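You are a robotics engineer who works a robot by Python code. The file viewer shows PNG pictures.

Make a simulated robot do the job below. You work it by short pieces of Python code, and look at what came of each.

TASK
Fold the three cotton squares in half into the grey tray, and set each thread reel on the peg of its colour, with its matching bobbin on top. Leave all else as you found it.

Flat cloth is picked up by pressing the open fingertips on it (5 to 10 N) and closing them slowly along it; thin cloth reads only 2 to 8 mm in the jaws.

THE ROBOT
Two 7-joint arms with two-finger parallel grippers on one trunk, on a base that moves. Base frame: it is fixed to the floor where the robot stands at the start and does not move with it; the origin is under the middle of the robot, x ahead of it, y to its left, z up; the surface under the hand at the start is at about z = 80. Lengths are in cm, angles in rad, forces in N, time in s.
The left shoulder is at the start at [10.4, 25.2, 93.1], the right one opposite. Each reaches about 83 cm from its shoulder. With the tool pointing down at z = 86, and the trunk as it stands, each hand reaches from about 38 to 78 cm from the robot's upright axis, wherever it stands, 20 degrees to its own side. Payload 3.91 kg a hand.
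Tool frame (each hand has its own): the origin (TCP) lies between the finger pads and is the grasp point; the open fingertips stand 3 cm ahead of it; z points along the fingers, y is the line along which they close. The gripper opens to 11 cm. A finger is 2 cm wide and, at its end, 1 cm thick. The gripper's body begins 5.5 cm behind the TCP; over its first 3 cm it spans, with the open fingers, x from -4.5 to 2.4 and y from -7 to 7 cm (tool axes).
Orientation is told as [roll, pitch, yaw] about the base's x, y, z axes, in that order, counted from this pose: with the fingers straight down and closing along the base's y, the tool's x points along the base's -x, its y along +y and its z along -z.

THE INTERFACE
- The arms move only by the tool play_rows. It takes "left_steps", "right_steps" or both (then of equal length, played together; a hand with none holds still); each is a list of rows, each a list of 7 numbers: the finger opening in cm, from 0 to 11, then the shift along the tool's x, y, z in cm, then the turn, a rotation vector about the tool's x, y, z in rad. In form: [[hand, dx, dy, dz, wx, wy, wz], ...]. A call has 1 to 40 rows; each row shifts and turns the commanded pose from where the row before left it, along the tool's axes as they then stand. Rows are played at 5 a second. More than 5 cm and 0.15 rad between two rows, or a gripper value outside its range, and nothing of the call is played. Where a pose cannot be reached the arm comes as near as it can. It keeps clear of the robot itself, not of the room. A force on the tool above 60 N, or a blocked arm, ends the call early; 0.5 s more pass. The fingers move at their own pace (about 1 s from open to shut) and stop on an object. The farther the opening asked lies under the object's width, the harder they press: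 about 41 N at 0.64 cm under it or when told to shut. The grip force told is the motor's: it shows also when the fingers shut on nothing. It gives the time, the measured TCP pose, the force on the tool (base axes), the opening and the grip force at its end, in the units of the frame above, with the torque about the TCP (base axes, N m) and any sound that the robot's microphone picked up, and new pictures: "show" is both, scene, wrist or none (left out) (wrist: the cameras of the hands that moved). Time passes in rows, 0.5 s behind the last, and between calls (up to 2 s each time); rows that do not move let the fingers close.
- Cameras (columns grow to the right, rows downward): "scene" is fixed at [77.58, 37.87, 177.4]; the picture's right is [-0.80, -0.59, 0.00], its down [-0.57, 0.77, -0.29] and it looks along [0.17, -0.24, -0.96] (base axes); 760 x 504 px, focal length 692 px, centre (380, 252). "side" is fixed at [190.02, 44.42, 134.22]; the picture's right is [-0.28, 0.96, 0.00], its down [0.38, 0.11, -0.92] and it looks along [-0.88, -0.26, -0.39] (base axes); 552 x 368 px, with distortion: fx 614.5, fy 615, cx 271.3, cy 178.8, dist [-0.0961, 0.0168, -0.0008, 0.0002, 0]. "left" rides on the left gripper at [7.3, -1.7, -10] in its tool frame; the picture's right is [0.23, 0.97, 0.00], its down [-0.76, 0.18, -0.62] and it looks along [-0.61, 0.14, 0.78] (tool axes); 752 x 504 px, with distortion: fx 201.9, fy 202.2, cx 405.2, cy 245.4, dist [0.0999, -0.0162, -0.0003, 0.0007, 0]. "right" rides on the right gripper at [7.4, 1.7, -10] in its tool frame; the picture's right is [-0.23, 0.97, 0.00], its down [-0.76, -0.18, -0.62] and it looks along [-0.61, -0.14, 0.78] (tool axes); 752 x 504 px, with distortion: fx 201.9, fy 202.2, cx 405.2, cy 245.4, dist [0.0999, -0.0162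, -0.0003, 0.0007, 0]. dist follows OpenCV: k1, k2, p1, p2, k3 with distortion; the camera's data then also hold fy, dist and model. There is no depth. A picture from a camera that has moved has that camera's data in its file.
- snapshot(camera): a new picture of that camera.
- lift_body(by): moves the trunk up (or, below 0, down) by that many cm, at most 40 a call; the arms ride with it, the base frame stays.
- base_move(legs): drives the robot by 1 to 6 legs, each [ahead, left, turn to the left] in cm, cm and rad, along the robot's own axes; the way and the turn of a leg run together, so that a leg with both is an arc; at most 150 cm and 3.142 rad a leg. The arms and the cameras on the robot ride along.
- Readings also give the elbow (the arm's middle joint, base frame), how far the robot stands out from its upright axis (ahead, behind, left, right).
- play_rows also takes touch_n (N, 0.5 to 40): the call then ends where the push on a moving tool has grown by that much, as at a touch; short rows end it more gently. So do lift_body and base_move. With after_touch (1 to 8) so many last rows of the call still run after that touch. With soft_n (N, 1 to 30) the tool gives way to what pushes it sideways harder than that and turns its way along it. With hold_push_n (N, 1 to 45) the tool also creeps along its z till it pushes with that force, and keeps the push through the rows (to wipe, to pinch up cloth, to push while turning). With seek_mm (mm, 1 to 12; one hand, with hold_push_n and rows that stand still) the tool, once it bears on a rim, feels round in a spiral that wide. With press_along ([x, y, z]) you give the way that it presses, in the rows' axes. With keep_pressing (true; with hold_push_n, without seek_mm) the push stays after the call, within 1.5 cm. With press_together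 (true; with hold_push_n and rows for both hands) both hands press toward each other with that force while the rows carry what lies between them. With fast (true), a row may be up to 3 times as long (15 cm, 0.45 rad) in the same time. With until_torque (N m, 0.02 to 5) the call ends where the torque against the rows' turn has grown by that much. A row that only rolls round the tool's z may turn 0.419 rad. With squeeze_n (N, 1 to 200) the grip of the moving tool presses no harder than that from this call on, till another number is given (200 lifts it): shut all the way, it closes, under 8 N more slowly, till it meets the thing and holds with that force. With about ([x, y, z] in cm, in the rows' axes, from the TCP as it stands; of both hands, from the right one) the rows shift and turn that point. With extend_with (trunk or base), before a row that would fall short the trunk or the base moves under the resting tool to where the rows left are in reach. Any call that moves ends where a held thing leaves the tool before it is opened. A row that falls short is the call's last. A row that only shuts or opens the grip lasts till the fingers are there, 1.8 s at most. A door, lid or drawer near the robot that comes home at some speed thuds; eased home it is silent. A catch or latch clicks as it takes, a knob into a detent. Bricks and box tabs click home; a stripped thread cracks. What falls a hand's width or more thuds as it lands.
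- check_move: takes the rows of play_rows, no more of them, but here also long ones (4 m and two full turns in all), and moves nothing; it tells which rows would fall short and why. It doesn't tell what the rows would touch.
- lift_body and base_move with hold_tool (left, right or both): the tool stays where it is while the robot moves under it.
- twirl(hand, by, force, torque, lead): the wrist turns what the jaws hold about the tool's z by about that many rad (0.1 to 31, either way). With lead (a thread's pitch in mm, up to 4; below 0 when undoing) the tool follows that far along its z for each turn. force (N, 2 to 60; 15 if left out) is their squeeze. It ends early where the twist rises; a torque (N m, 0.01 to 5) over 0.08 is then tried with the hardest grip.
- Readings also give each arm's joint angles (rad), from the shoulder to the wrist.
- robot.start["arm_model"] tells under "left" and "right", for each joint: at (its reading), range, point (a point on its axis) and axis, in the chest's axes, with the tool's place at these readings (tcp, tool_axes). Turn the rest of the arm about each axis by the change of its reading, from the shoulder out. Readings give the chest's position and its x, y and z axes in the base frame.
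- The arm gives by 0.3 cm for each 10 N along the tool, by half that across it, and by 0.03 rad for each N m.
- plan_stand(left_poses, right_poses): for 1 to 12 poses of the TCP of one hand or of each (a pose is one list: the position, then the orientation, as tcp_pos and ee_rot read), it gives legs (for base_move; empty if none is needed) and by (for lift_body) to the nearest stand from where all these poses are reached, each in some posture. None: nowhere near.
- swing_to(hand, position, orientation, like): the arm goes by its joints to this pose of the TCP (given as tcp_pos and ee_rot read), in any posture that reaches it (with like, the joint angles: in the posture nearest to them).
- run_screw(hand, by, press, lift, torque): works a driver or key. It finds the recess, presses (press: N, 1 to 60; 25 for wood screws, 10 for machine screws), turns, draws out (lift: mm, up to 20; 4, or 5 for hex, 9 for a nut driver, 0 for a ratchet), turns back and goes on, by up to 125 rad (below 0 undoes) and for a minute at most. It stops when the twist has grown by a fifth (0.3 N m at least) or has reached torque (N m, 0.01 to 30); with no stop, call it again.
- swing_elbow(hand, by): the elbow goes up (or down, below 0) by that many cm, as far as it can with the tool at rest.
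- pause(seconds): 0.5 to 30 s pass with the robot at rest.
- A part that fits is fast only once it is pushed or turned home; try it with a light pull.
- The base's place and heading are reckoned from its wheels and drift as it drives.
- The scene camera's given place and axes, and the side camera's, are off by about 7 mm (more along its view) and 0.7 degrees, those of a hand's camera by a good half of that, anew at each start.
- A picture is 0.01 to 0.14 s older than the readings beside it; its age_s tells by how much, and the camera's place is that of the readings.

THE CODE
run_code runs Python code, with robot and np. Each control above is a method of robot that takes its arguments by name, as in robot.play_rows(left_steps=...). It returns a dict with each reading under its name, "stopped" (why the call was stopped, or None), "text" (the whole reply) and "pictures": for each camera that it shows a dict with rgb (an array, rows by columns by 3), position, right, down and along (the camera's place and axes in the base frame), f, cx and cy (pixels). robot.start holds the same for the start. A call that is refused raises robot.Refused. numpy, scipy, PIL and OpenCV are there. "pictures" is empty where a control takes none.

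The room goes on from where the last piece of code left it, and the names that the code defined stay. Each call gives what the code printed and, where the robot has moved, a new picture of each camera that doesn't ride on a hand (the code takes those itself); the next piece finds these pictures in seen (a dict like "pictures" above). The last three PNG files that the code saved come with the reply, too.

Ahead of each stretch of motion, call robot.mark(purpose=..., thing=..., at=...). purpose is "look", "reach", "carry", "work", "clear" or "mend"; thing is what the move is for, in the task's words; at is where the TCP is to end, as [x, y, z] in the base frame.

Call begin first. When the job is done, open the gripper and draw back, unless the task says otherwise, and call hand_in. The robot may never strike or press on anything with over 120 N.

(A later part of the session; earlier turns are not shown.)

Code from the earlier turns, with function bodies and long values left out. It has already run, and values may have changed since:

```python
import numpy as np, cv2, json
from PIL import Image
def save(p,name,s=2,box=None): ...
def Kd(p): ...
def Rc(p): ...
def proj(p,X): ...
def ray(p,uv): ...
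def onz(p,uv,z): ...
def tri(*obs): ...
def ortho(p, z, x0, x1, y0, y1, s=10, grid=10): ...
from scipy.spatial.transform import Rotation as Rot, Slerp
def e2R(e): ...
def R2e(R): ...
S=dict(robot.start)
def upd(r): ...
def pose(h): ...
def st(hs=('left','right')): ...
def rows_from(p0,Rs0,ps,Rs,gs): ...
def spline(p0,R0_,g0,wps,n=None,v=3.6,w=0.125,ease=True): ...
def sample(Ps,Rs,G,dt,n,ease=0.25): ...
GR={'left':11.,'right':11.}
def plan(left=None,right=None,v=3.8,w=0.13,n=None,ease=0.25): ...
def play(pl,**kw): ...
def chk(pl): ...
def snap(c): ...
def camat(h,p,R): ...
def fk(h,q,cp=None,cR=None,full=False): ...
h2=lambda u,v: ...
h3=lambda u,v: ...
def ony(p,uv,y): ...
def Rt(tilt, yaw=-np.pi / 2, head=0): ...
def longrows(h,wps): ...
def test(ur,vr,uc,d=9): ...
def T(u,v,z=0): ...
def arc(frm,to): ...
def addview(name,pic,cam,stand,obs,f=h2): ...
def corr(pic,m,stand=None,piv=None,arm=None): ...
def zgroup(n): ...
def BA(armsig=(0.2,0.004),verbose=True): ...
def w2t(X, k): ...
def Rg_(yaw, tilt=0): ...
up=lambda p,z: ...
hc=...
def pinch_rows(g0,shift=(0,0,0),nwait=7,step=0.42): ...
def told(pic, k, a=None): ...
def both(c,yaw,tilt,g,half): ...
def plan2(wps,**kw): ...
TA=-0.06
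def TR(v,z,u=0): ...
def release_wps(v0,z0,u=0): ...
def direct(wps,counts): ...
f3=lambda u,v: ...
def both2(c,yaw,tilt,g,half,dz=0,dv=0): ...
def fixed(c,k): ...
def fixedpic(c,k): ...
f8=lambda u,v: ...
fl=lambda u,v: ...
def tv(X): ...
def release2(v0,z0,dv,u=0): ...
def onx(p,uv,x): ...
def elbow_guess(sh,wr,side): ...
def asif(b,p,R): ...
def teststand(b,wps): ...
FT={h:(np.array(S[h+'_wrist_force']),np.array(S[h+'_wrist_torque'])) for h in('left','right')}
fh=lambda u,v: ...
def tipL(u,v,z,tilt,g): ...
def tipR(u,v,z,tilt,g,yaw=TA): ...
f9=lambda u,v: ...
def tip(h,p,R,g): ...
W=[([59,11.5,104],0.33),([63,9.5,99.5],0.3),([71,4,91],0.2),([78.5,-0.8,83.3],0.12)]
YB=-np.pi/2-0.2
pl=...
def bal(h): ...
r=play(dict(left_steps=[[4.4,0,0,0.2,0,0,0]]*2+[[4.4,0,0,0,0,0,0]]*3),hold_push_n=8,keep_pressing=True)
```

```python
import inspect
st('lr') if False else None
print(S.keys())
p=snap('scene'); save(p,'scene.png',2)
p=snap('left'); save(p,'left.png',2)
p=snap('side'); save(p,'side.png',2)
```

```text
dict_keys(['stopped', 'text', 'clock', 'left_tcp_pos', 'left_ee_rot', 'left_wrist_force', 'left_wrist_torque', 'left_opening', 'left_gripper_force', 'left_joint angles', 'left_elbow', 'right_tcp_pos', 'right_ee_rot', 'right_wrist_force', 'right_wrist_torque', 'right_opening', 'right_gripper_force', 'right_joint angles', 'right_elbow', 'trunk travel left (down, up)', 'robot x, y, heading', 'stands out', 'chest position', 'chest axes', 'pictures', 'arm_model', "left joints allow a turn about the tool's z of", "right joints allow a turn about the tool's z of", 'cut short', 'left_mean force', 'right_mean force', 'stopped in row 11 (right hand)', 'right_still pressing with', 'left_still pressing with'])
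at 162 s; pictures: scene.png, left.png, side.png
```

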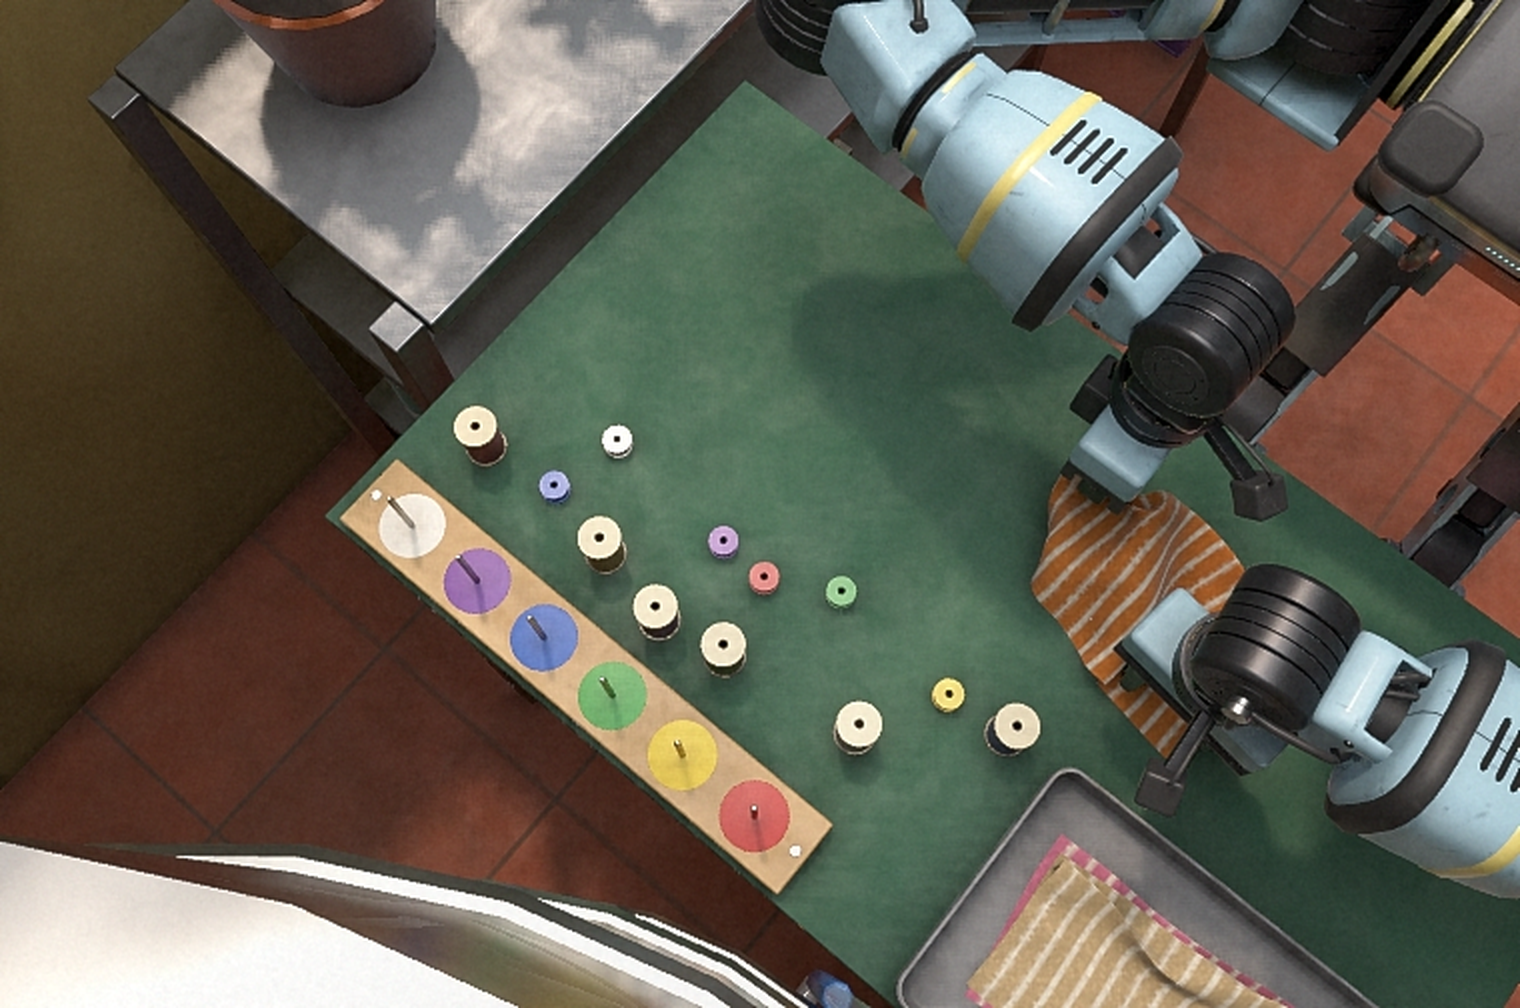

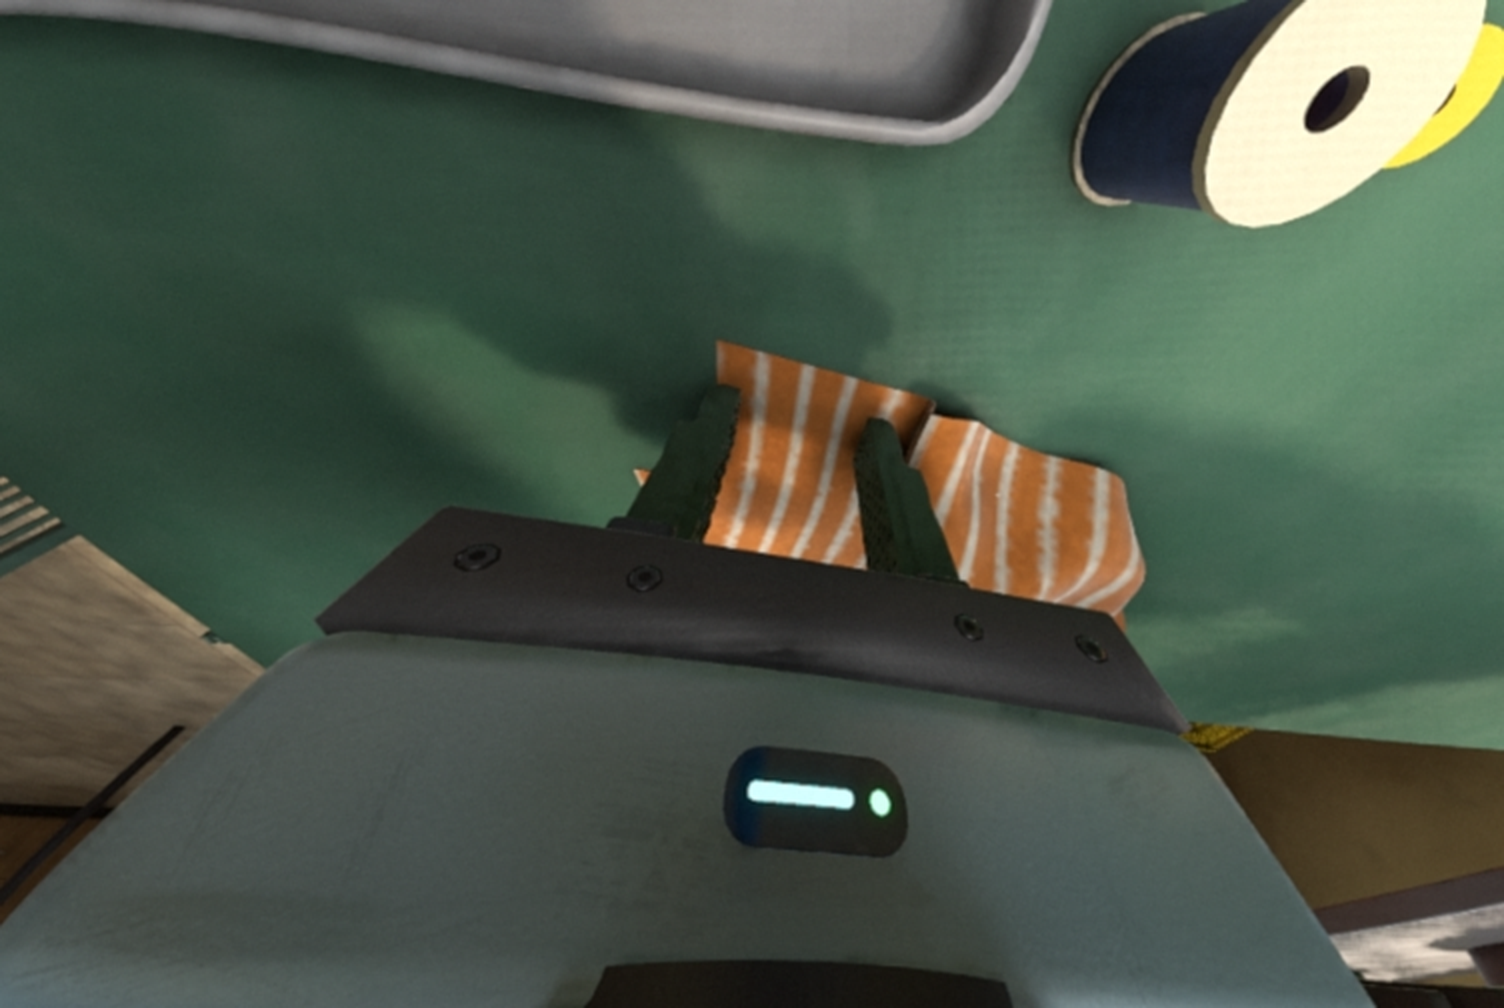

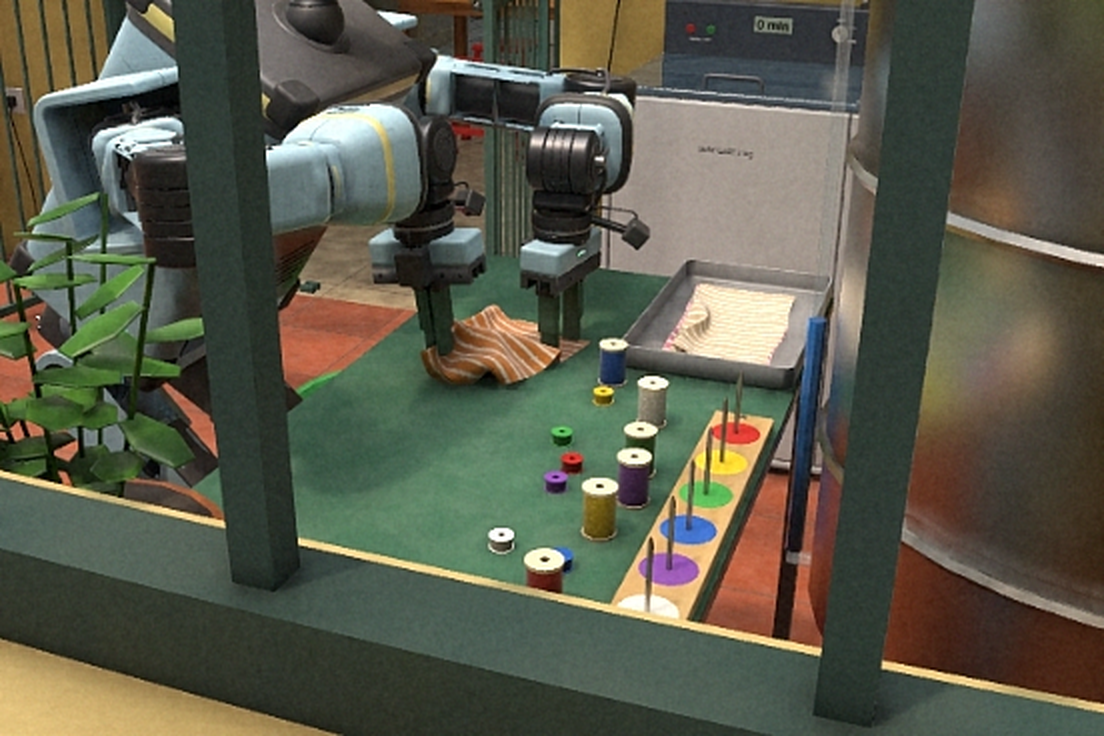

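```python
robot.mark(purpose="mend",thing="orange cotton square",at=[65.3,9.5,82.9])
g=GR['left']
r=upd(robot.play_rows(left_steps=[[g,0,0,0,0.004,0,0],[g,0,0,0,0.004,0,0],[g,0,0,0,0,0,0],[g,0,0,0,0,0,0]],hold_push_n=8,keep_pressing=True))
st(['left']); c=bal('left')
```

```text
t 163.4 stopped: None base [57.81, -38.0, 1.497] chest [58.23, -31.51, 104.2]
  left [65.27, 9.45, 82.86] [-0.005, 0.003, -1.77] F [0.0, -0.5, 7.0] open 4.46 g 0.4 elb [34.8, 5.31, 101.0] q [2.1, 0.115, -1.531, 1.58, 1.501, -1.607, -1.806]
left [-0.3 -0.2 -6.7] [ 0.1  -0.   -0.01] load centre along tool y (cm) -1.45
at 163 s; pictures: scene, side
```

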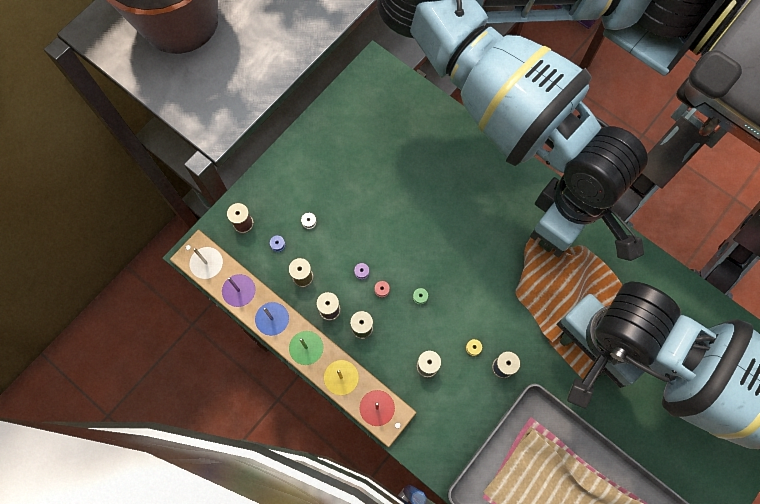

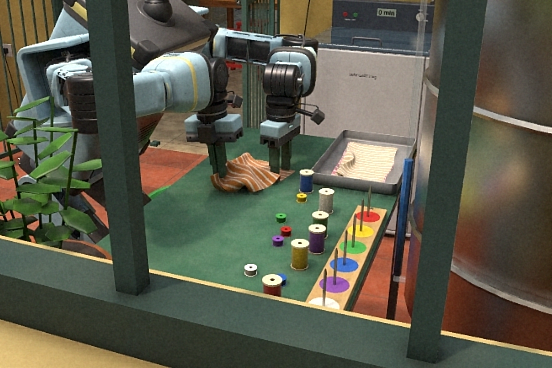

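```python
g=GR['left']
rows=[[g,0,0,0,0.004,0,0],[g,0,0,0,0,0,0]]
gg=g
while gg>0:
    gg-=0.35
    if gg<0.35: gg=0
    rows.append([float(gg),0,0,0,0,0,0])
rows+=[[0,0,0,0,0,0,0]]*2
r=upd(robot.play_rows(left_steps=rows,hold_push_n=8)); GR['left']=0
st(); 
p=snap('left'); save(p,'left.png',2)
p=snap('right'); save(p,'right.png',2)
```

```text
t 169.3 stopped: None base [57.81, -38.0, 1.497] chest [58.22, -31.52, 104.21]
  left [65.28, 9.51, 82.86] [-0.007, 0.002, -1.77] F [-0.7, -0.8, 10.0] open 0.2 g 40.3 elb [34.79, 5.29, 100.89] q [2.096, 0.113, -1.527, 1.574, 1.499, -1.613, -1.81]
  right [78.44, -1.3, 86.45] [0.12, 0.004, -0.058] F [-0.3, 0.4, 0.3] open 0.2 g 14.3 elb [108.5, -9.89, 107.29] q [2.36, 0.866, -1.695, 2.407, -1.588, 1.484, -0.045]
at 169 s; pictures: scene, side, left.png, right.png
```

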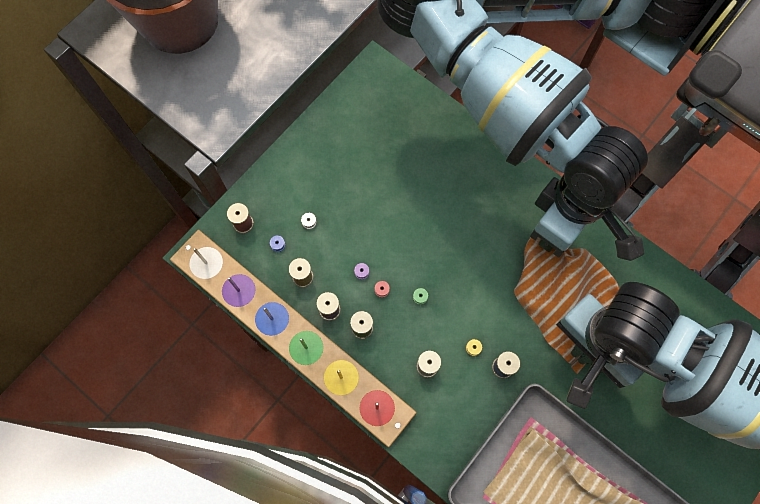

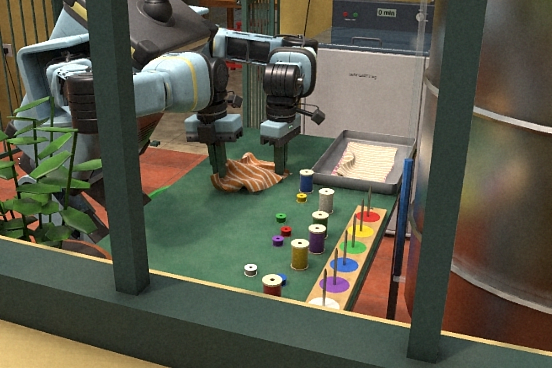

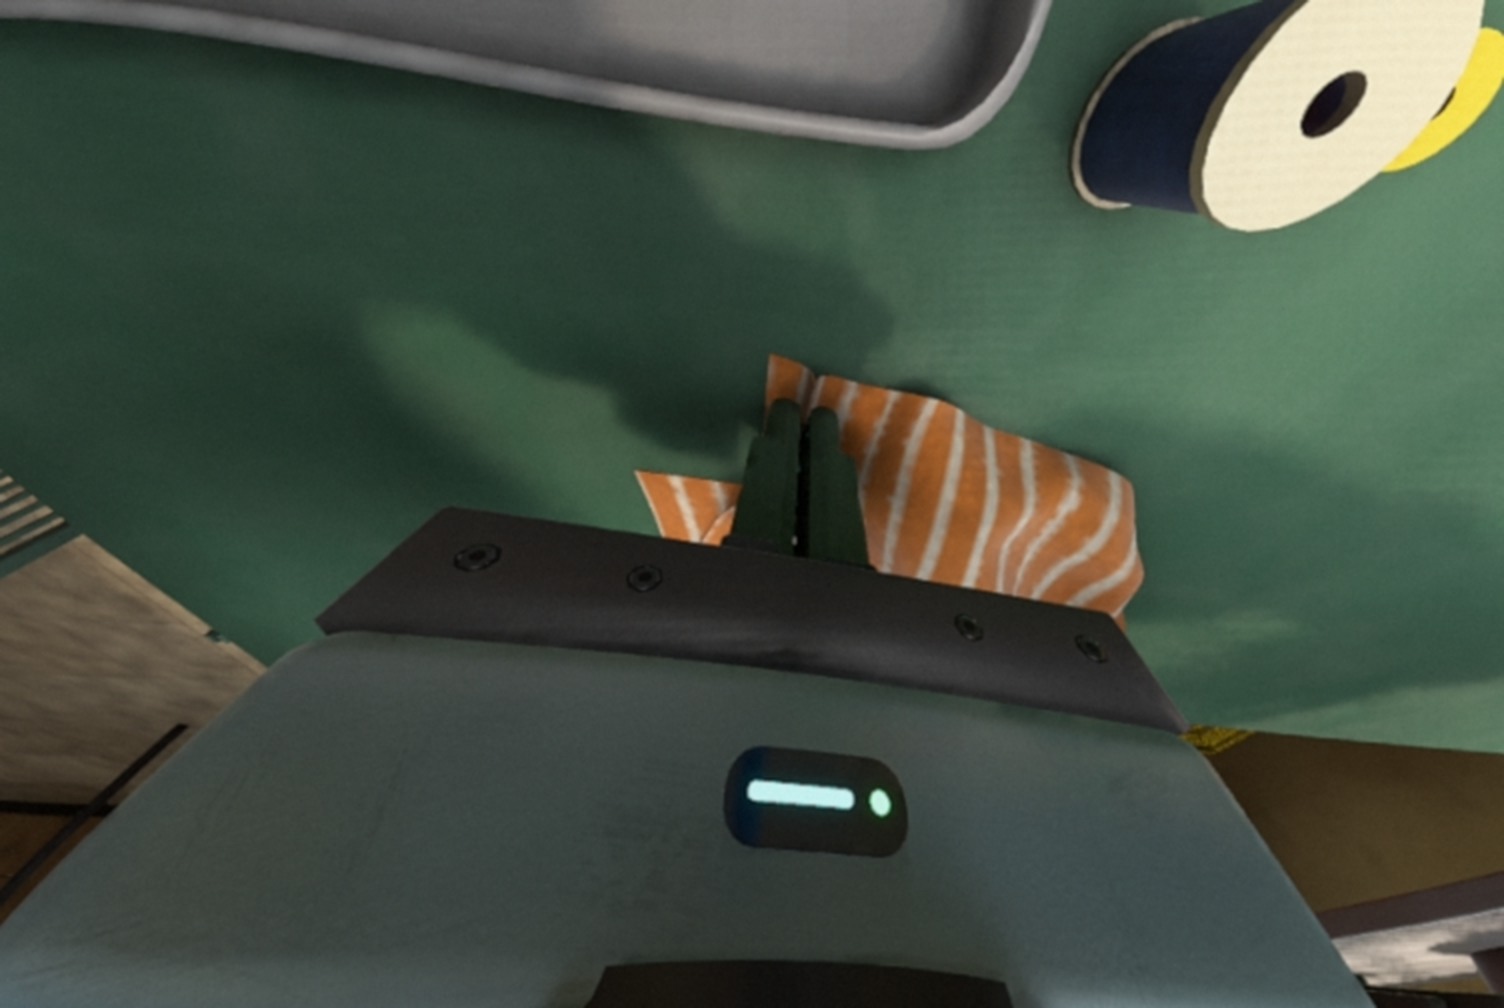

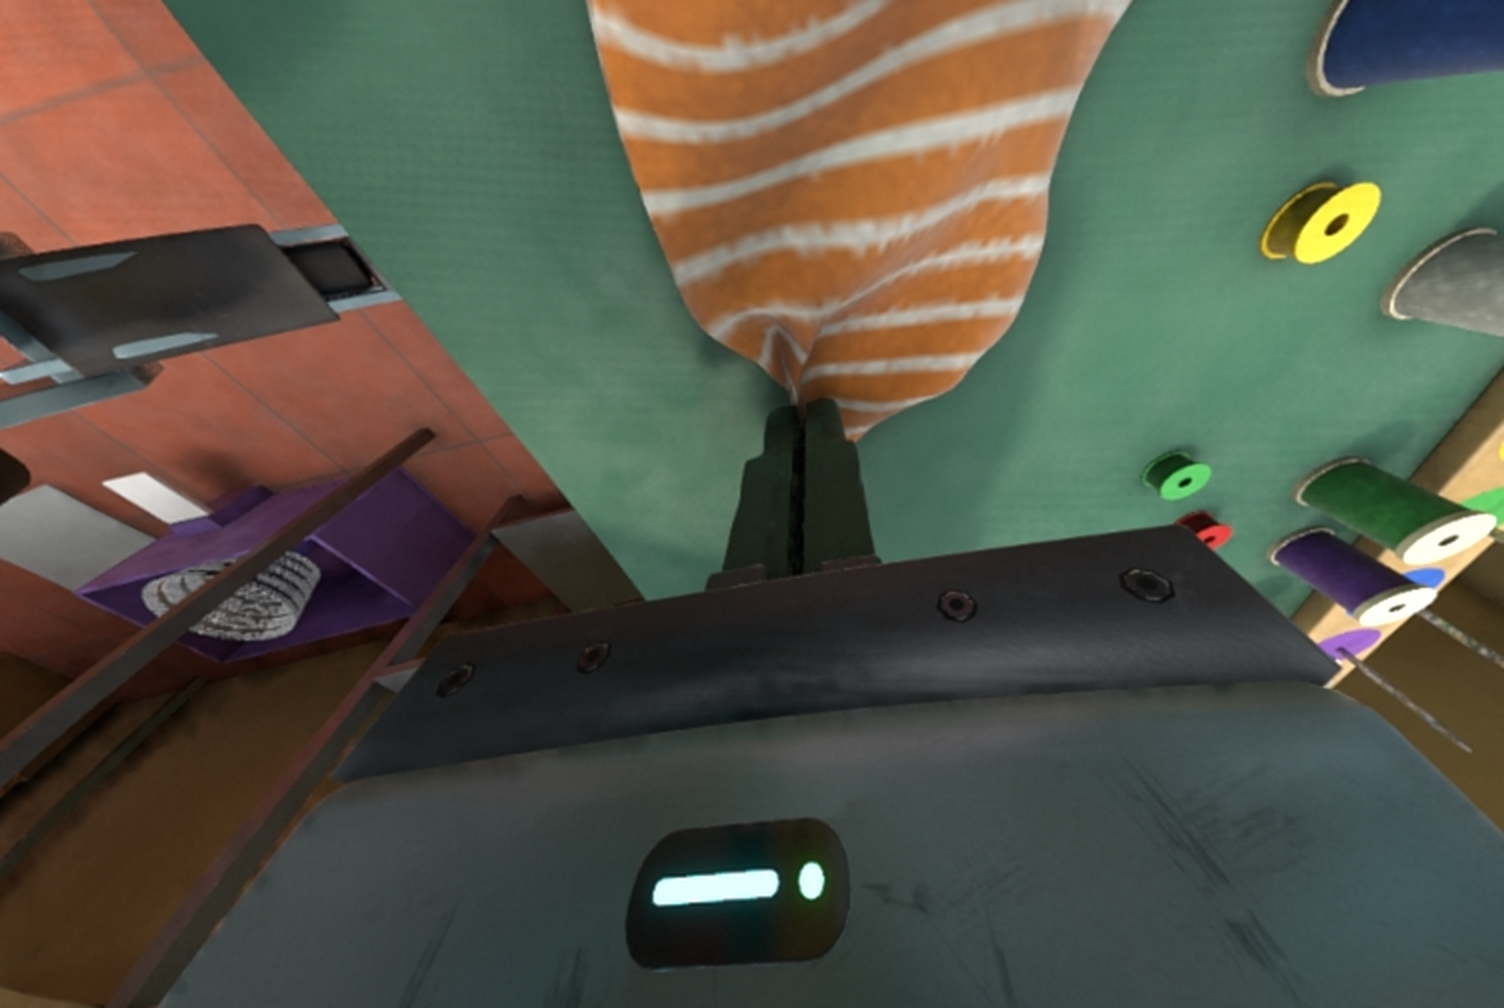

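```python
RL=pose('left')[1]; RR=pose('right')[1]
def w2(pl_,pr_,tl=0,tr=0.0,yl=-1.77):
    Rl=Rot.from_euler('x',tl).as_matrix()@Rg_(yl,0); Rr=Rg_(TA,tr)
    d={}; d.update(tip('left',pl_,Rl,0)); d.update(tip('right',pr_,Rr,0)); 
    print(np.round(np.linalg.norm(np.array(pl_)-pr_),1),end=' ')
    return d
W=[w2((64.5,7,88),(78.6,-1.5,87),0,0.08),w2((63.5,0,98),(79,-3,92),0,0.03),w2((62.5,-8,105),(78.5,-5,97),0,0)]
pl=plan2(W,v=3.0); chk(pl)
W2=W+[w2((62.8,-5.5,101),(79,-4,94)),w2((63,0,96),(79.5,-2,90.5)),w2((63.3,6,89.5),(79.7,0,87)),w2((63.6,11,83.5),(79.3,1.5,85)),w2((63.7,12.6,81),(78.7,1.8,84.5))]
pl2=plan2(W2,v=3.0); chk(pl2)
print(robot.start['arm_model']['right'])
```

```text
16.5 16.9 18.1 12 rows: left hand would fall short: row 12 (row 12: the arm would meet the robot's body; short by 0.9 cm and 0.0 rad; the last pose is in reach with the trunk moved by 5.0 cm; with extend_with the robot looks for a place from which the rows are in reach)
17.7 17.5 17.6 18.4 18.8 25 rows: left hand would fall short: row 12 (row 12: the arm would meet the robot's body; short by 0.7 cm and 0.0 rad; another posture of the arm reaches the last pose; with extend_with the robot looks for a place from which the rows are in reach)
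{'at': [2.76495, 0.41731, -1.46904, 1.56015, -1.09642, 1.8579, -1.90468], 'range': [[-1.15192, 2.96706], [-0.40143, 2.56563], [-2.56563, 2.56563], [0.03491, 2.51327], [-2.86234, 2.86234], [-2.00713, 2.00713], [-3.00197, 3.00197]], 'point': [[2.0, -18.2, 0.0], [2.0, -25.2, 0.0], [5.36, -29.25, 8.49], [13.35, -35.96, 29.53], [14.92, -28.31, 36.21], [16.12, -9.4, 45.01], [19.64, -9.38, 40.78]], 'axis': [[0.0, -1.0, 0.0], [0.9299, 0.0, -0.3678], [0.3362, -0.4053, 0.8501], [-0.9402, -0.0929, 0.3276], [0.0574, 0.9051, 0.4214], [-0.728, 0.3268, -0.6027], [0.6389, 0.0048, -0.7693]], 'slides': [False, False, False, False, False, False, False], 'tcp': [28.26, -9.31, 30.39], 'tool_axes': [[-0.7693, -0.001, -0.6389], [-0.0038, 1.0, 0.003], [0.6389, 0.0048, -0.7693]]}
at 169 s; pictures: scene, side
```

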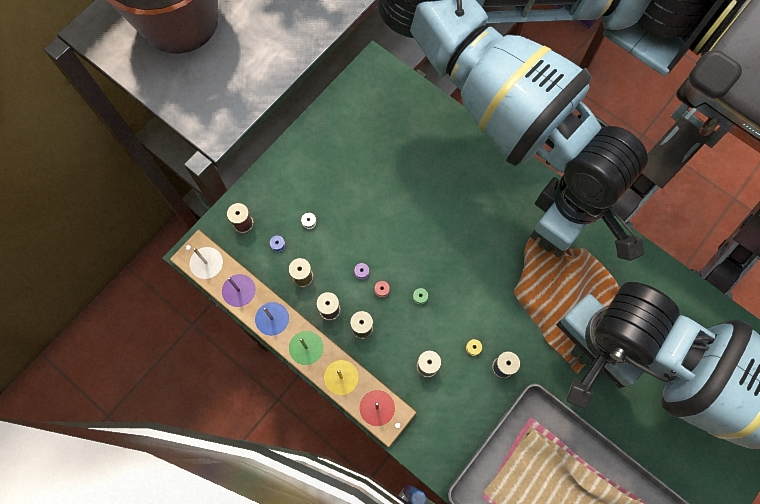

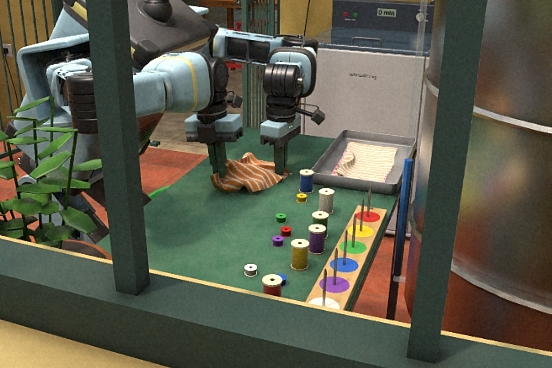

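```python
W=[w2((64.5,7,88),(78.6,-1.5,87),-0.03,0.08),w2((63.5,0,98),(79,-3,92),-0.12,0.03),w2((62.8,-8,105),(78.5,-5,97),-0.22,0)]
pl=plan2(W,v=2.8); r=chk(pl)
if 'short' not in r['text']:
    robot.mark(purpose="mend",thing="orange cotton square",at=W[-1]['left'][0].tolist())
    play(pl); st()
    p=snap('left'); save(p,'left.png',1.5)
    p=snap('right'); save(p,'right.png',1.5)
    p=snap('side'); save(p,'side.png',3,(100,40,400,260))
```

```text
16.5 16.9 17.9 13 rows: every row is in reach
t 172.4 stopped: None base [57.82, -38.0, 1.497] chest [58.24, -31.48, 104.24]
  left [62.82, -7.33, 107.28] [0.04, -0.217, -1.773] F [1.5, 0.6, -0.6] open 0.2 g 40.8 elb [34.09, 2.71, 116.31] q [2.539, 0.124, -1.229, 1.787, 2.25, -1.777, -1.424]
  right [78.44, -4.91, 100.22] [0.002, -0.004, -0.065] F [-1.0, -0.1, 0.7] open 0.2 g 13.5 elb [107.99, -11.79, 114.09] q [2.621, 0.85, -1.47, 2.304, -1.047, 1.693, -0.077]
at 173 s; pictures: scene, side, left.png, right.png, side.png
```

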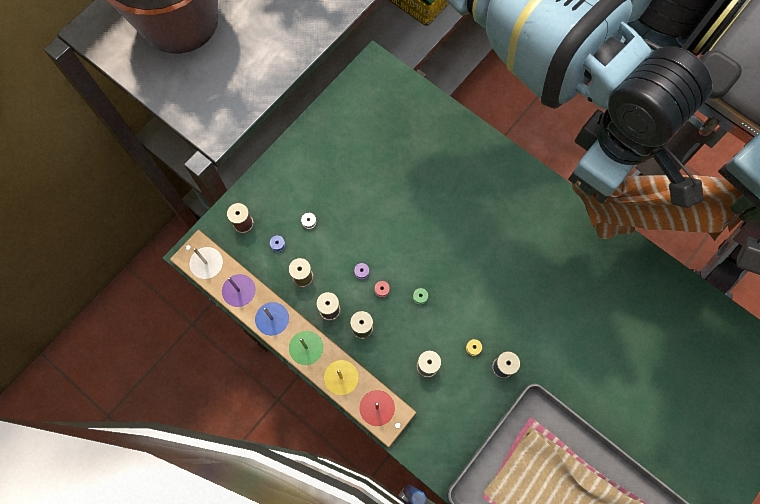

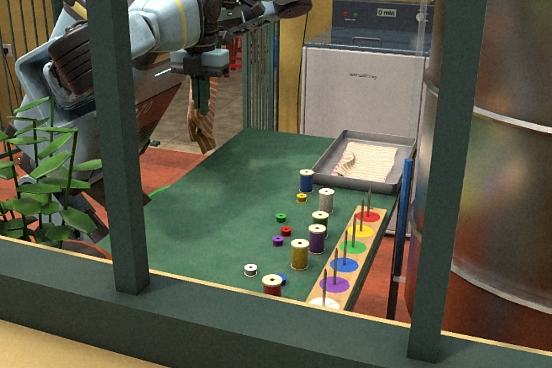

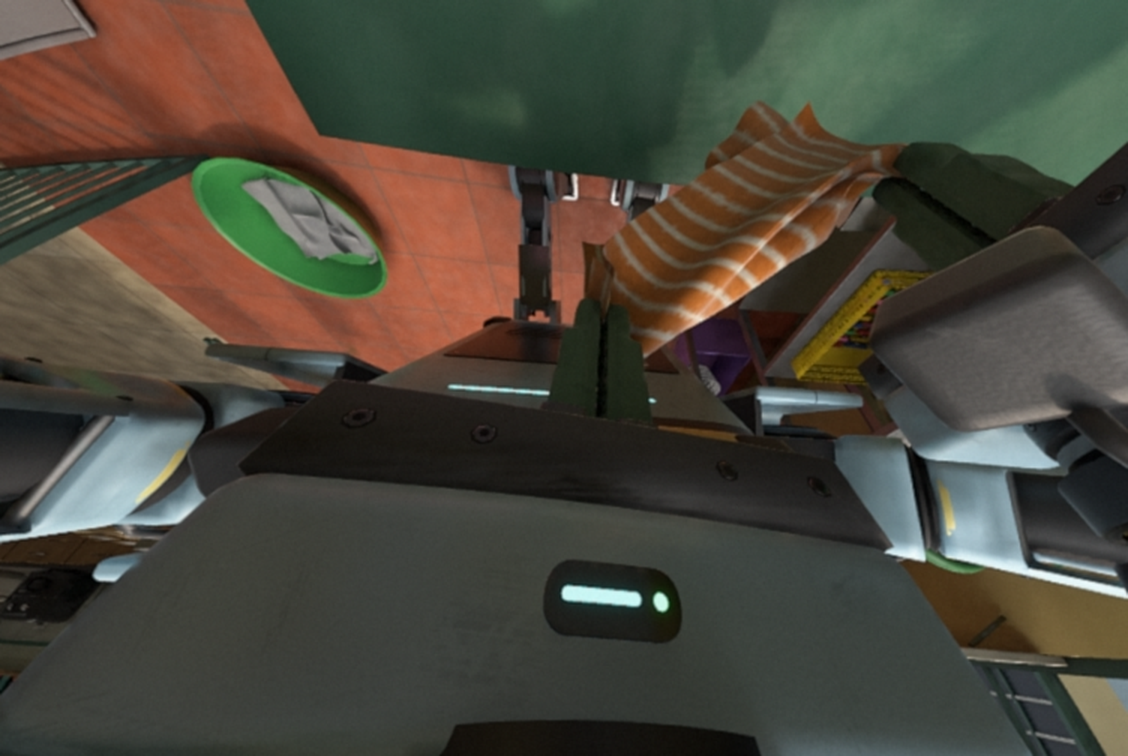

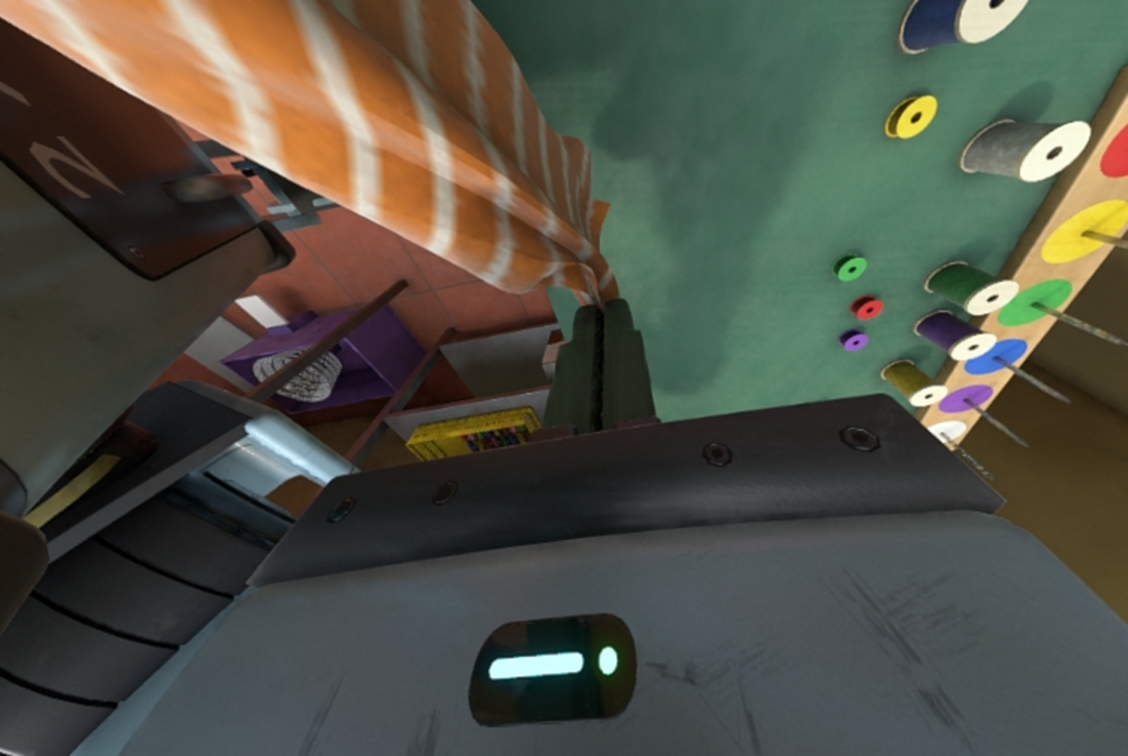

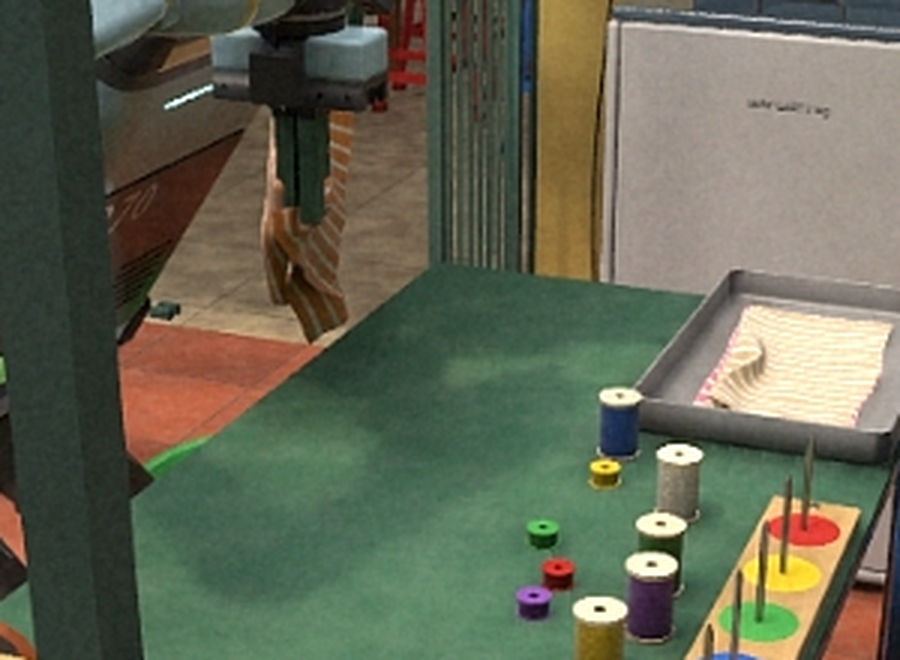

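```python
ps=fixedpic('scene',3); pd_=fixedpic('side',3); pl_=hc(snap('left'),'left'); pr_=hc(snap('right'),'right')
save(ps,'a.png',5,(540,120,760,300))
save(pl_,'b.png',4,(360,40,660,280))
save(pr_,'c.png',3,(0,0,500,260))
for x in (60,65,70,75,78,81): print(x, np.round(onx(pd_,(205,153),x),1), np.round(onx(pd_,(192,141),x),1), np.round(onx(pd_,(215,147),x),1))
```

```text
60 [ 60.  -11.7  80.9] [ 60.  -15.1  83.7] [60.  -9.  82.8]
65 [65.  -9.6 83. ] [ 65.  -12.9  85.7] [65.  -7.  84.8]
70 [70.  -7.5 85. ] [ 70.  -10.6  87.6] [70.  -5.1 86.7]
75 [75.  -5.4 87.1] [75.  -8.4 89.5] [75.  -3.1 88.7]
78 [78.  -4.2 88.3] [78.  -7.1 90.7] [78.  -1.9 89.9]
81 [81.  -2.9 89.5] [81.  -5.7 91.8] [81.  -0.7 91.1]
at 173 s; pictures: a.png, b.png, c.png
```

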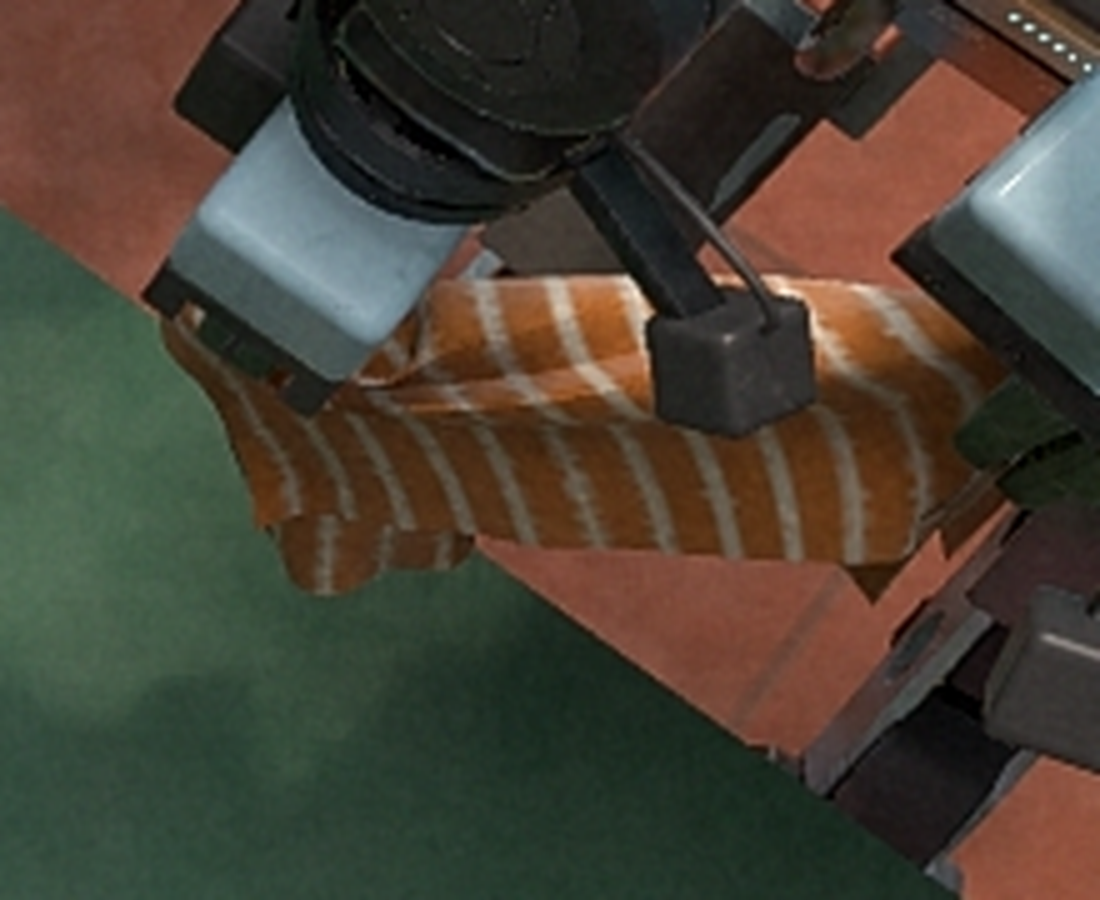

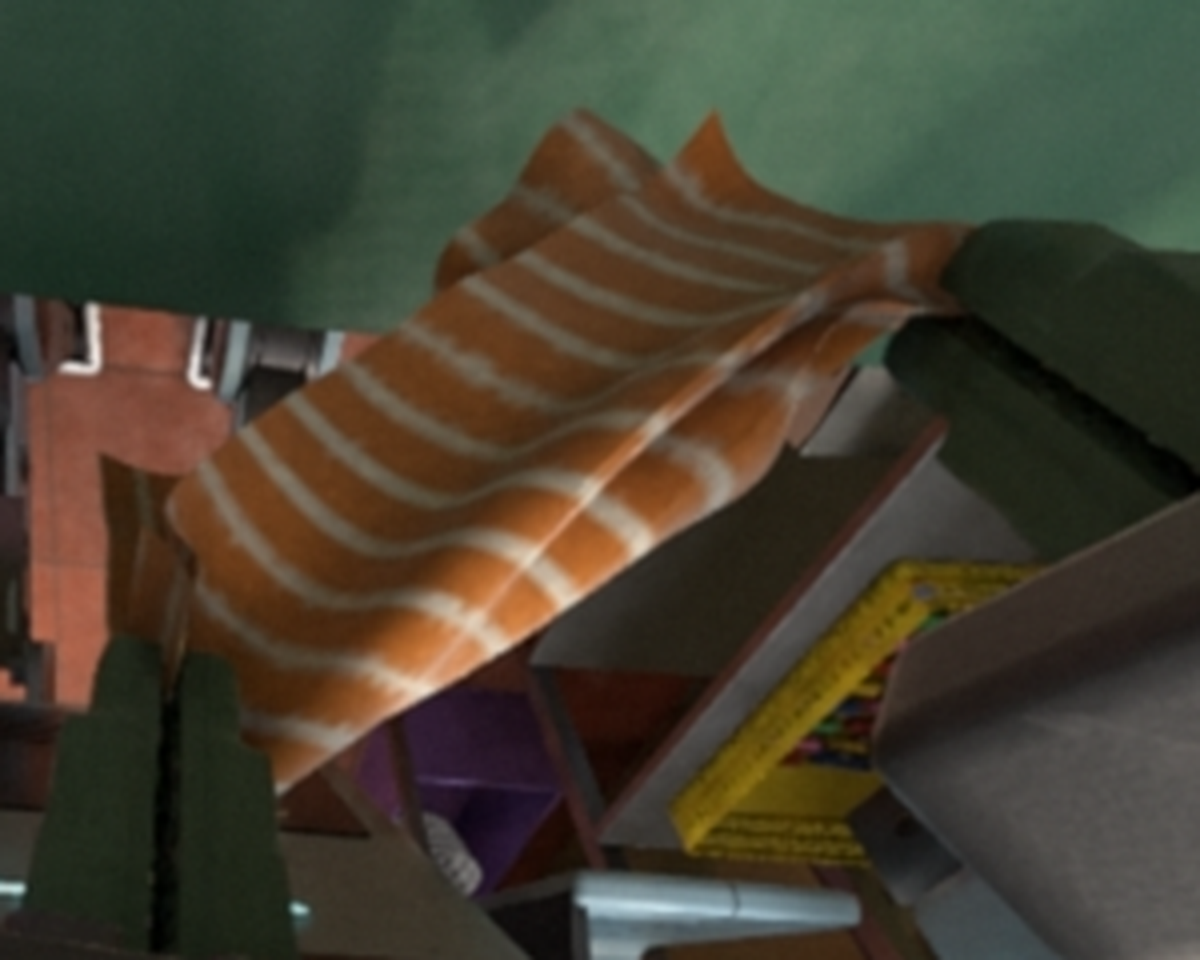

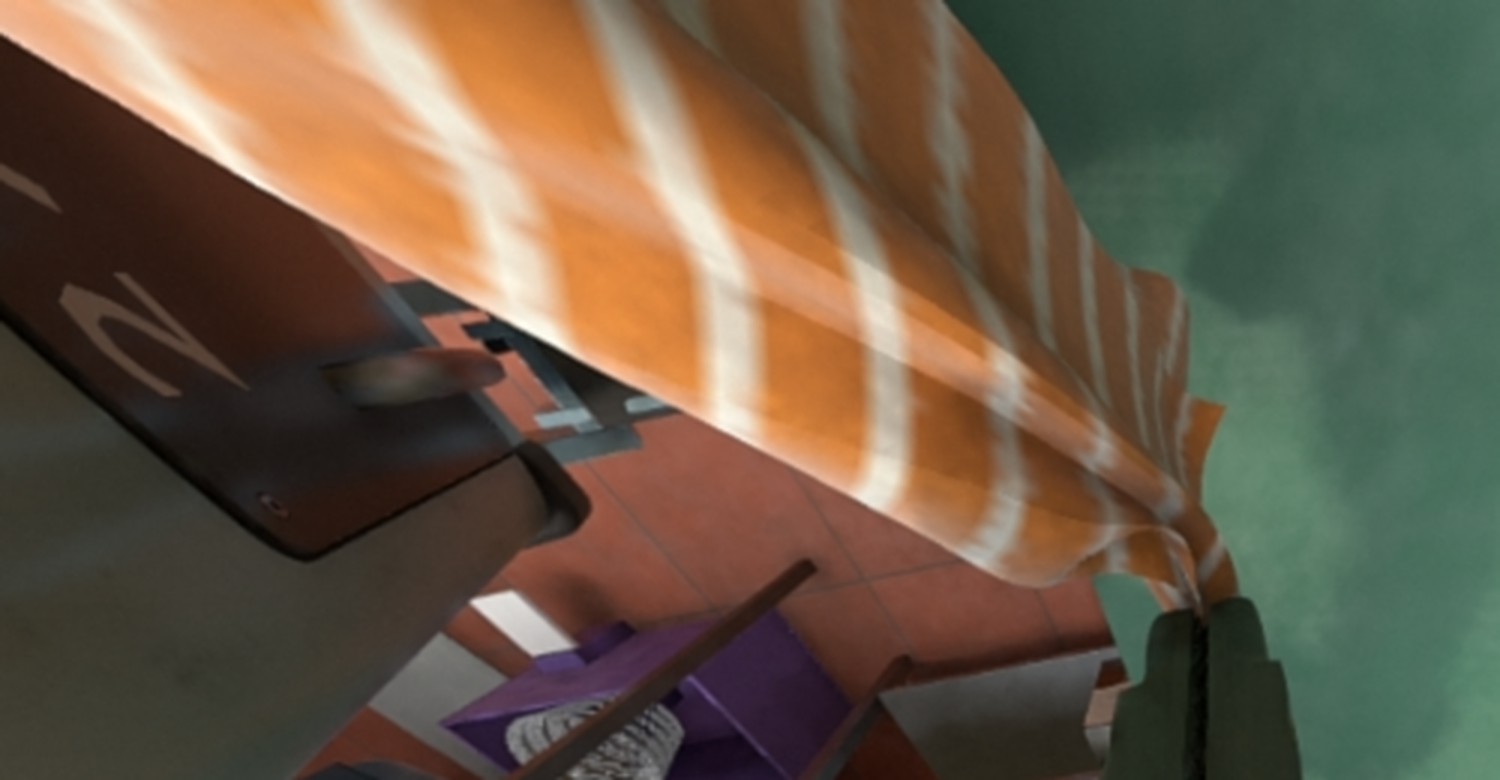

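```python
print(tri((ps,(715,240)),(pl_,(386.3,153.8))))
print(tri((ps,(729,231)),(pl_,(386.3,153.8))))
print('FR',tri((ps,(540+258/5,120+525/5)),(pl_,(360+715/4,40+110/4)),(pr_,(1222/3,405/3))))
print('low',tri((ps,(540+320/5,120+595/5)),(pl_,(360+580/4,40+110/4)),(pd_,(205,153))))
for X in [(60,-8,82),(60,-8,90),(60,-8,98),(62.8,-8,105),(65,-8,85),(70,-8,85)]:
    print(X,np.round(proj(ps,np.array([X]))[0]),np.round(proj(pl_,np.array([X]))[0]),np.round(proj(pr_,np.array([X]))[0]),np.round(proj(pd_,np.array([X]))[0]))
print(pl_['position'],pr_['position'])
save(pd_,'a.png',8,(170,60,250,170))
save(ps,'b.png',10,(670,170,760,270))
save(pl_,'c.png',8,(360,130,460,280))
```

```text
(array([ 60.20897142, -11.46852869,  90.00066494]), [array([-0.4,  1.1]), array([0.4, 1.3])])
(array([ 61.57904859,  -6.33175291, 101.2428014 ]), [array([-1.2,  7.3]), array([ 5.1, 11.5])])
FR (array([74.7214539 , -3.3774781 , 90.63055271]), [array([-1.5,  0.3]), array([-0.4,  5.4]), array([ 1.6, -4.6])])
low (array([72.74779532, -4.9764393 , 86.25213543]), [array([-4.8, -4.1]), array([-7.6, 13.9]), array([5.9, 0.2])])
(60, -8, 82) [679. 278.] [388.  99.] [ 280. -124.] [219. 151.]
(60, -8, 90) [704. 262.] [383. 125.] [-10000. -10000.] [218. 119.]
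(60, -8, 98) [733. 244.] [377. 163.] [-10000. -10000.] [217.  87.]
(62.8, -8, 105) [741. 210.] [406. 216.] [-10000. -10000.] [212.  59.]
(65, -8, 85) [656. 252.] [425. 109.] [309. -20.] [211. 146.]
(70, -8, 85) [624. 232.] [464. 110.] [344.  74.] [203. 153.]
[ 62.62117036   2.11965804 115.86871001] [ 71.44642445  -2.76079304 109.61264892]
at 173 s; pictures: a.png, b.png, c.png
```

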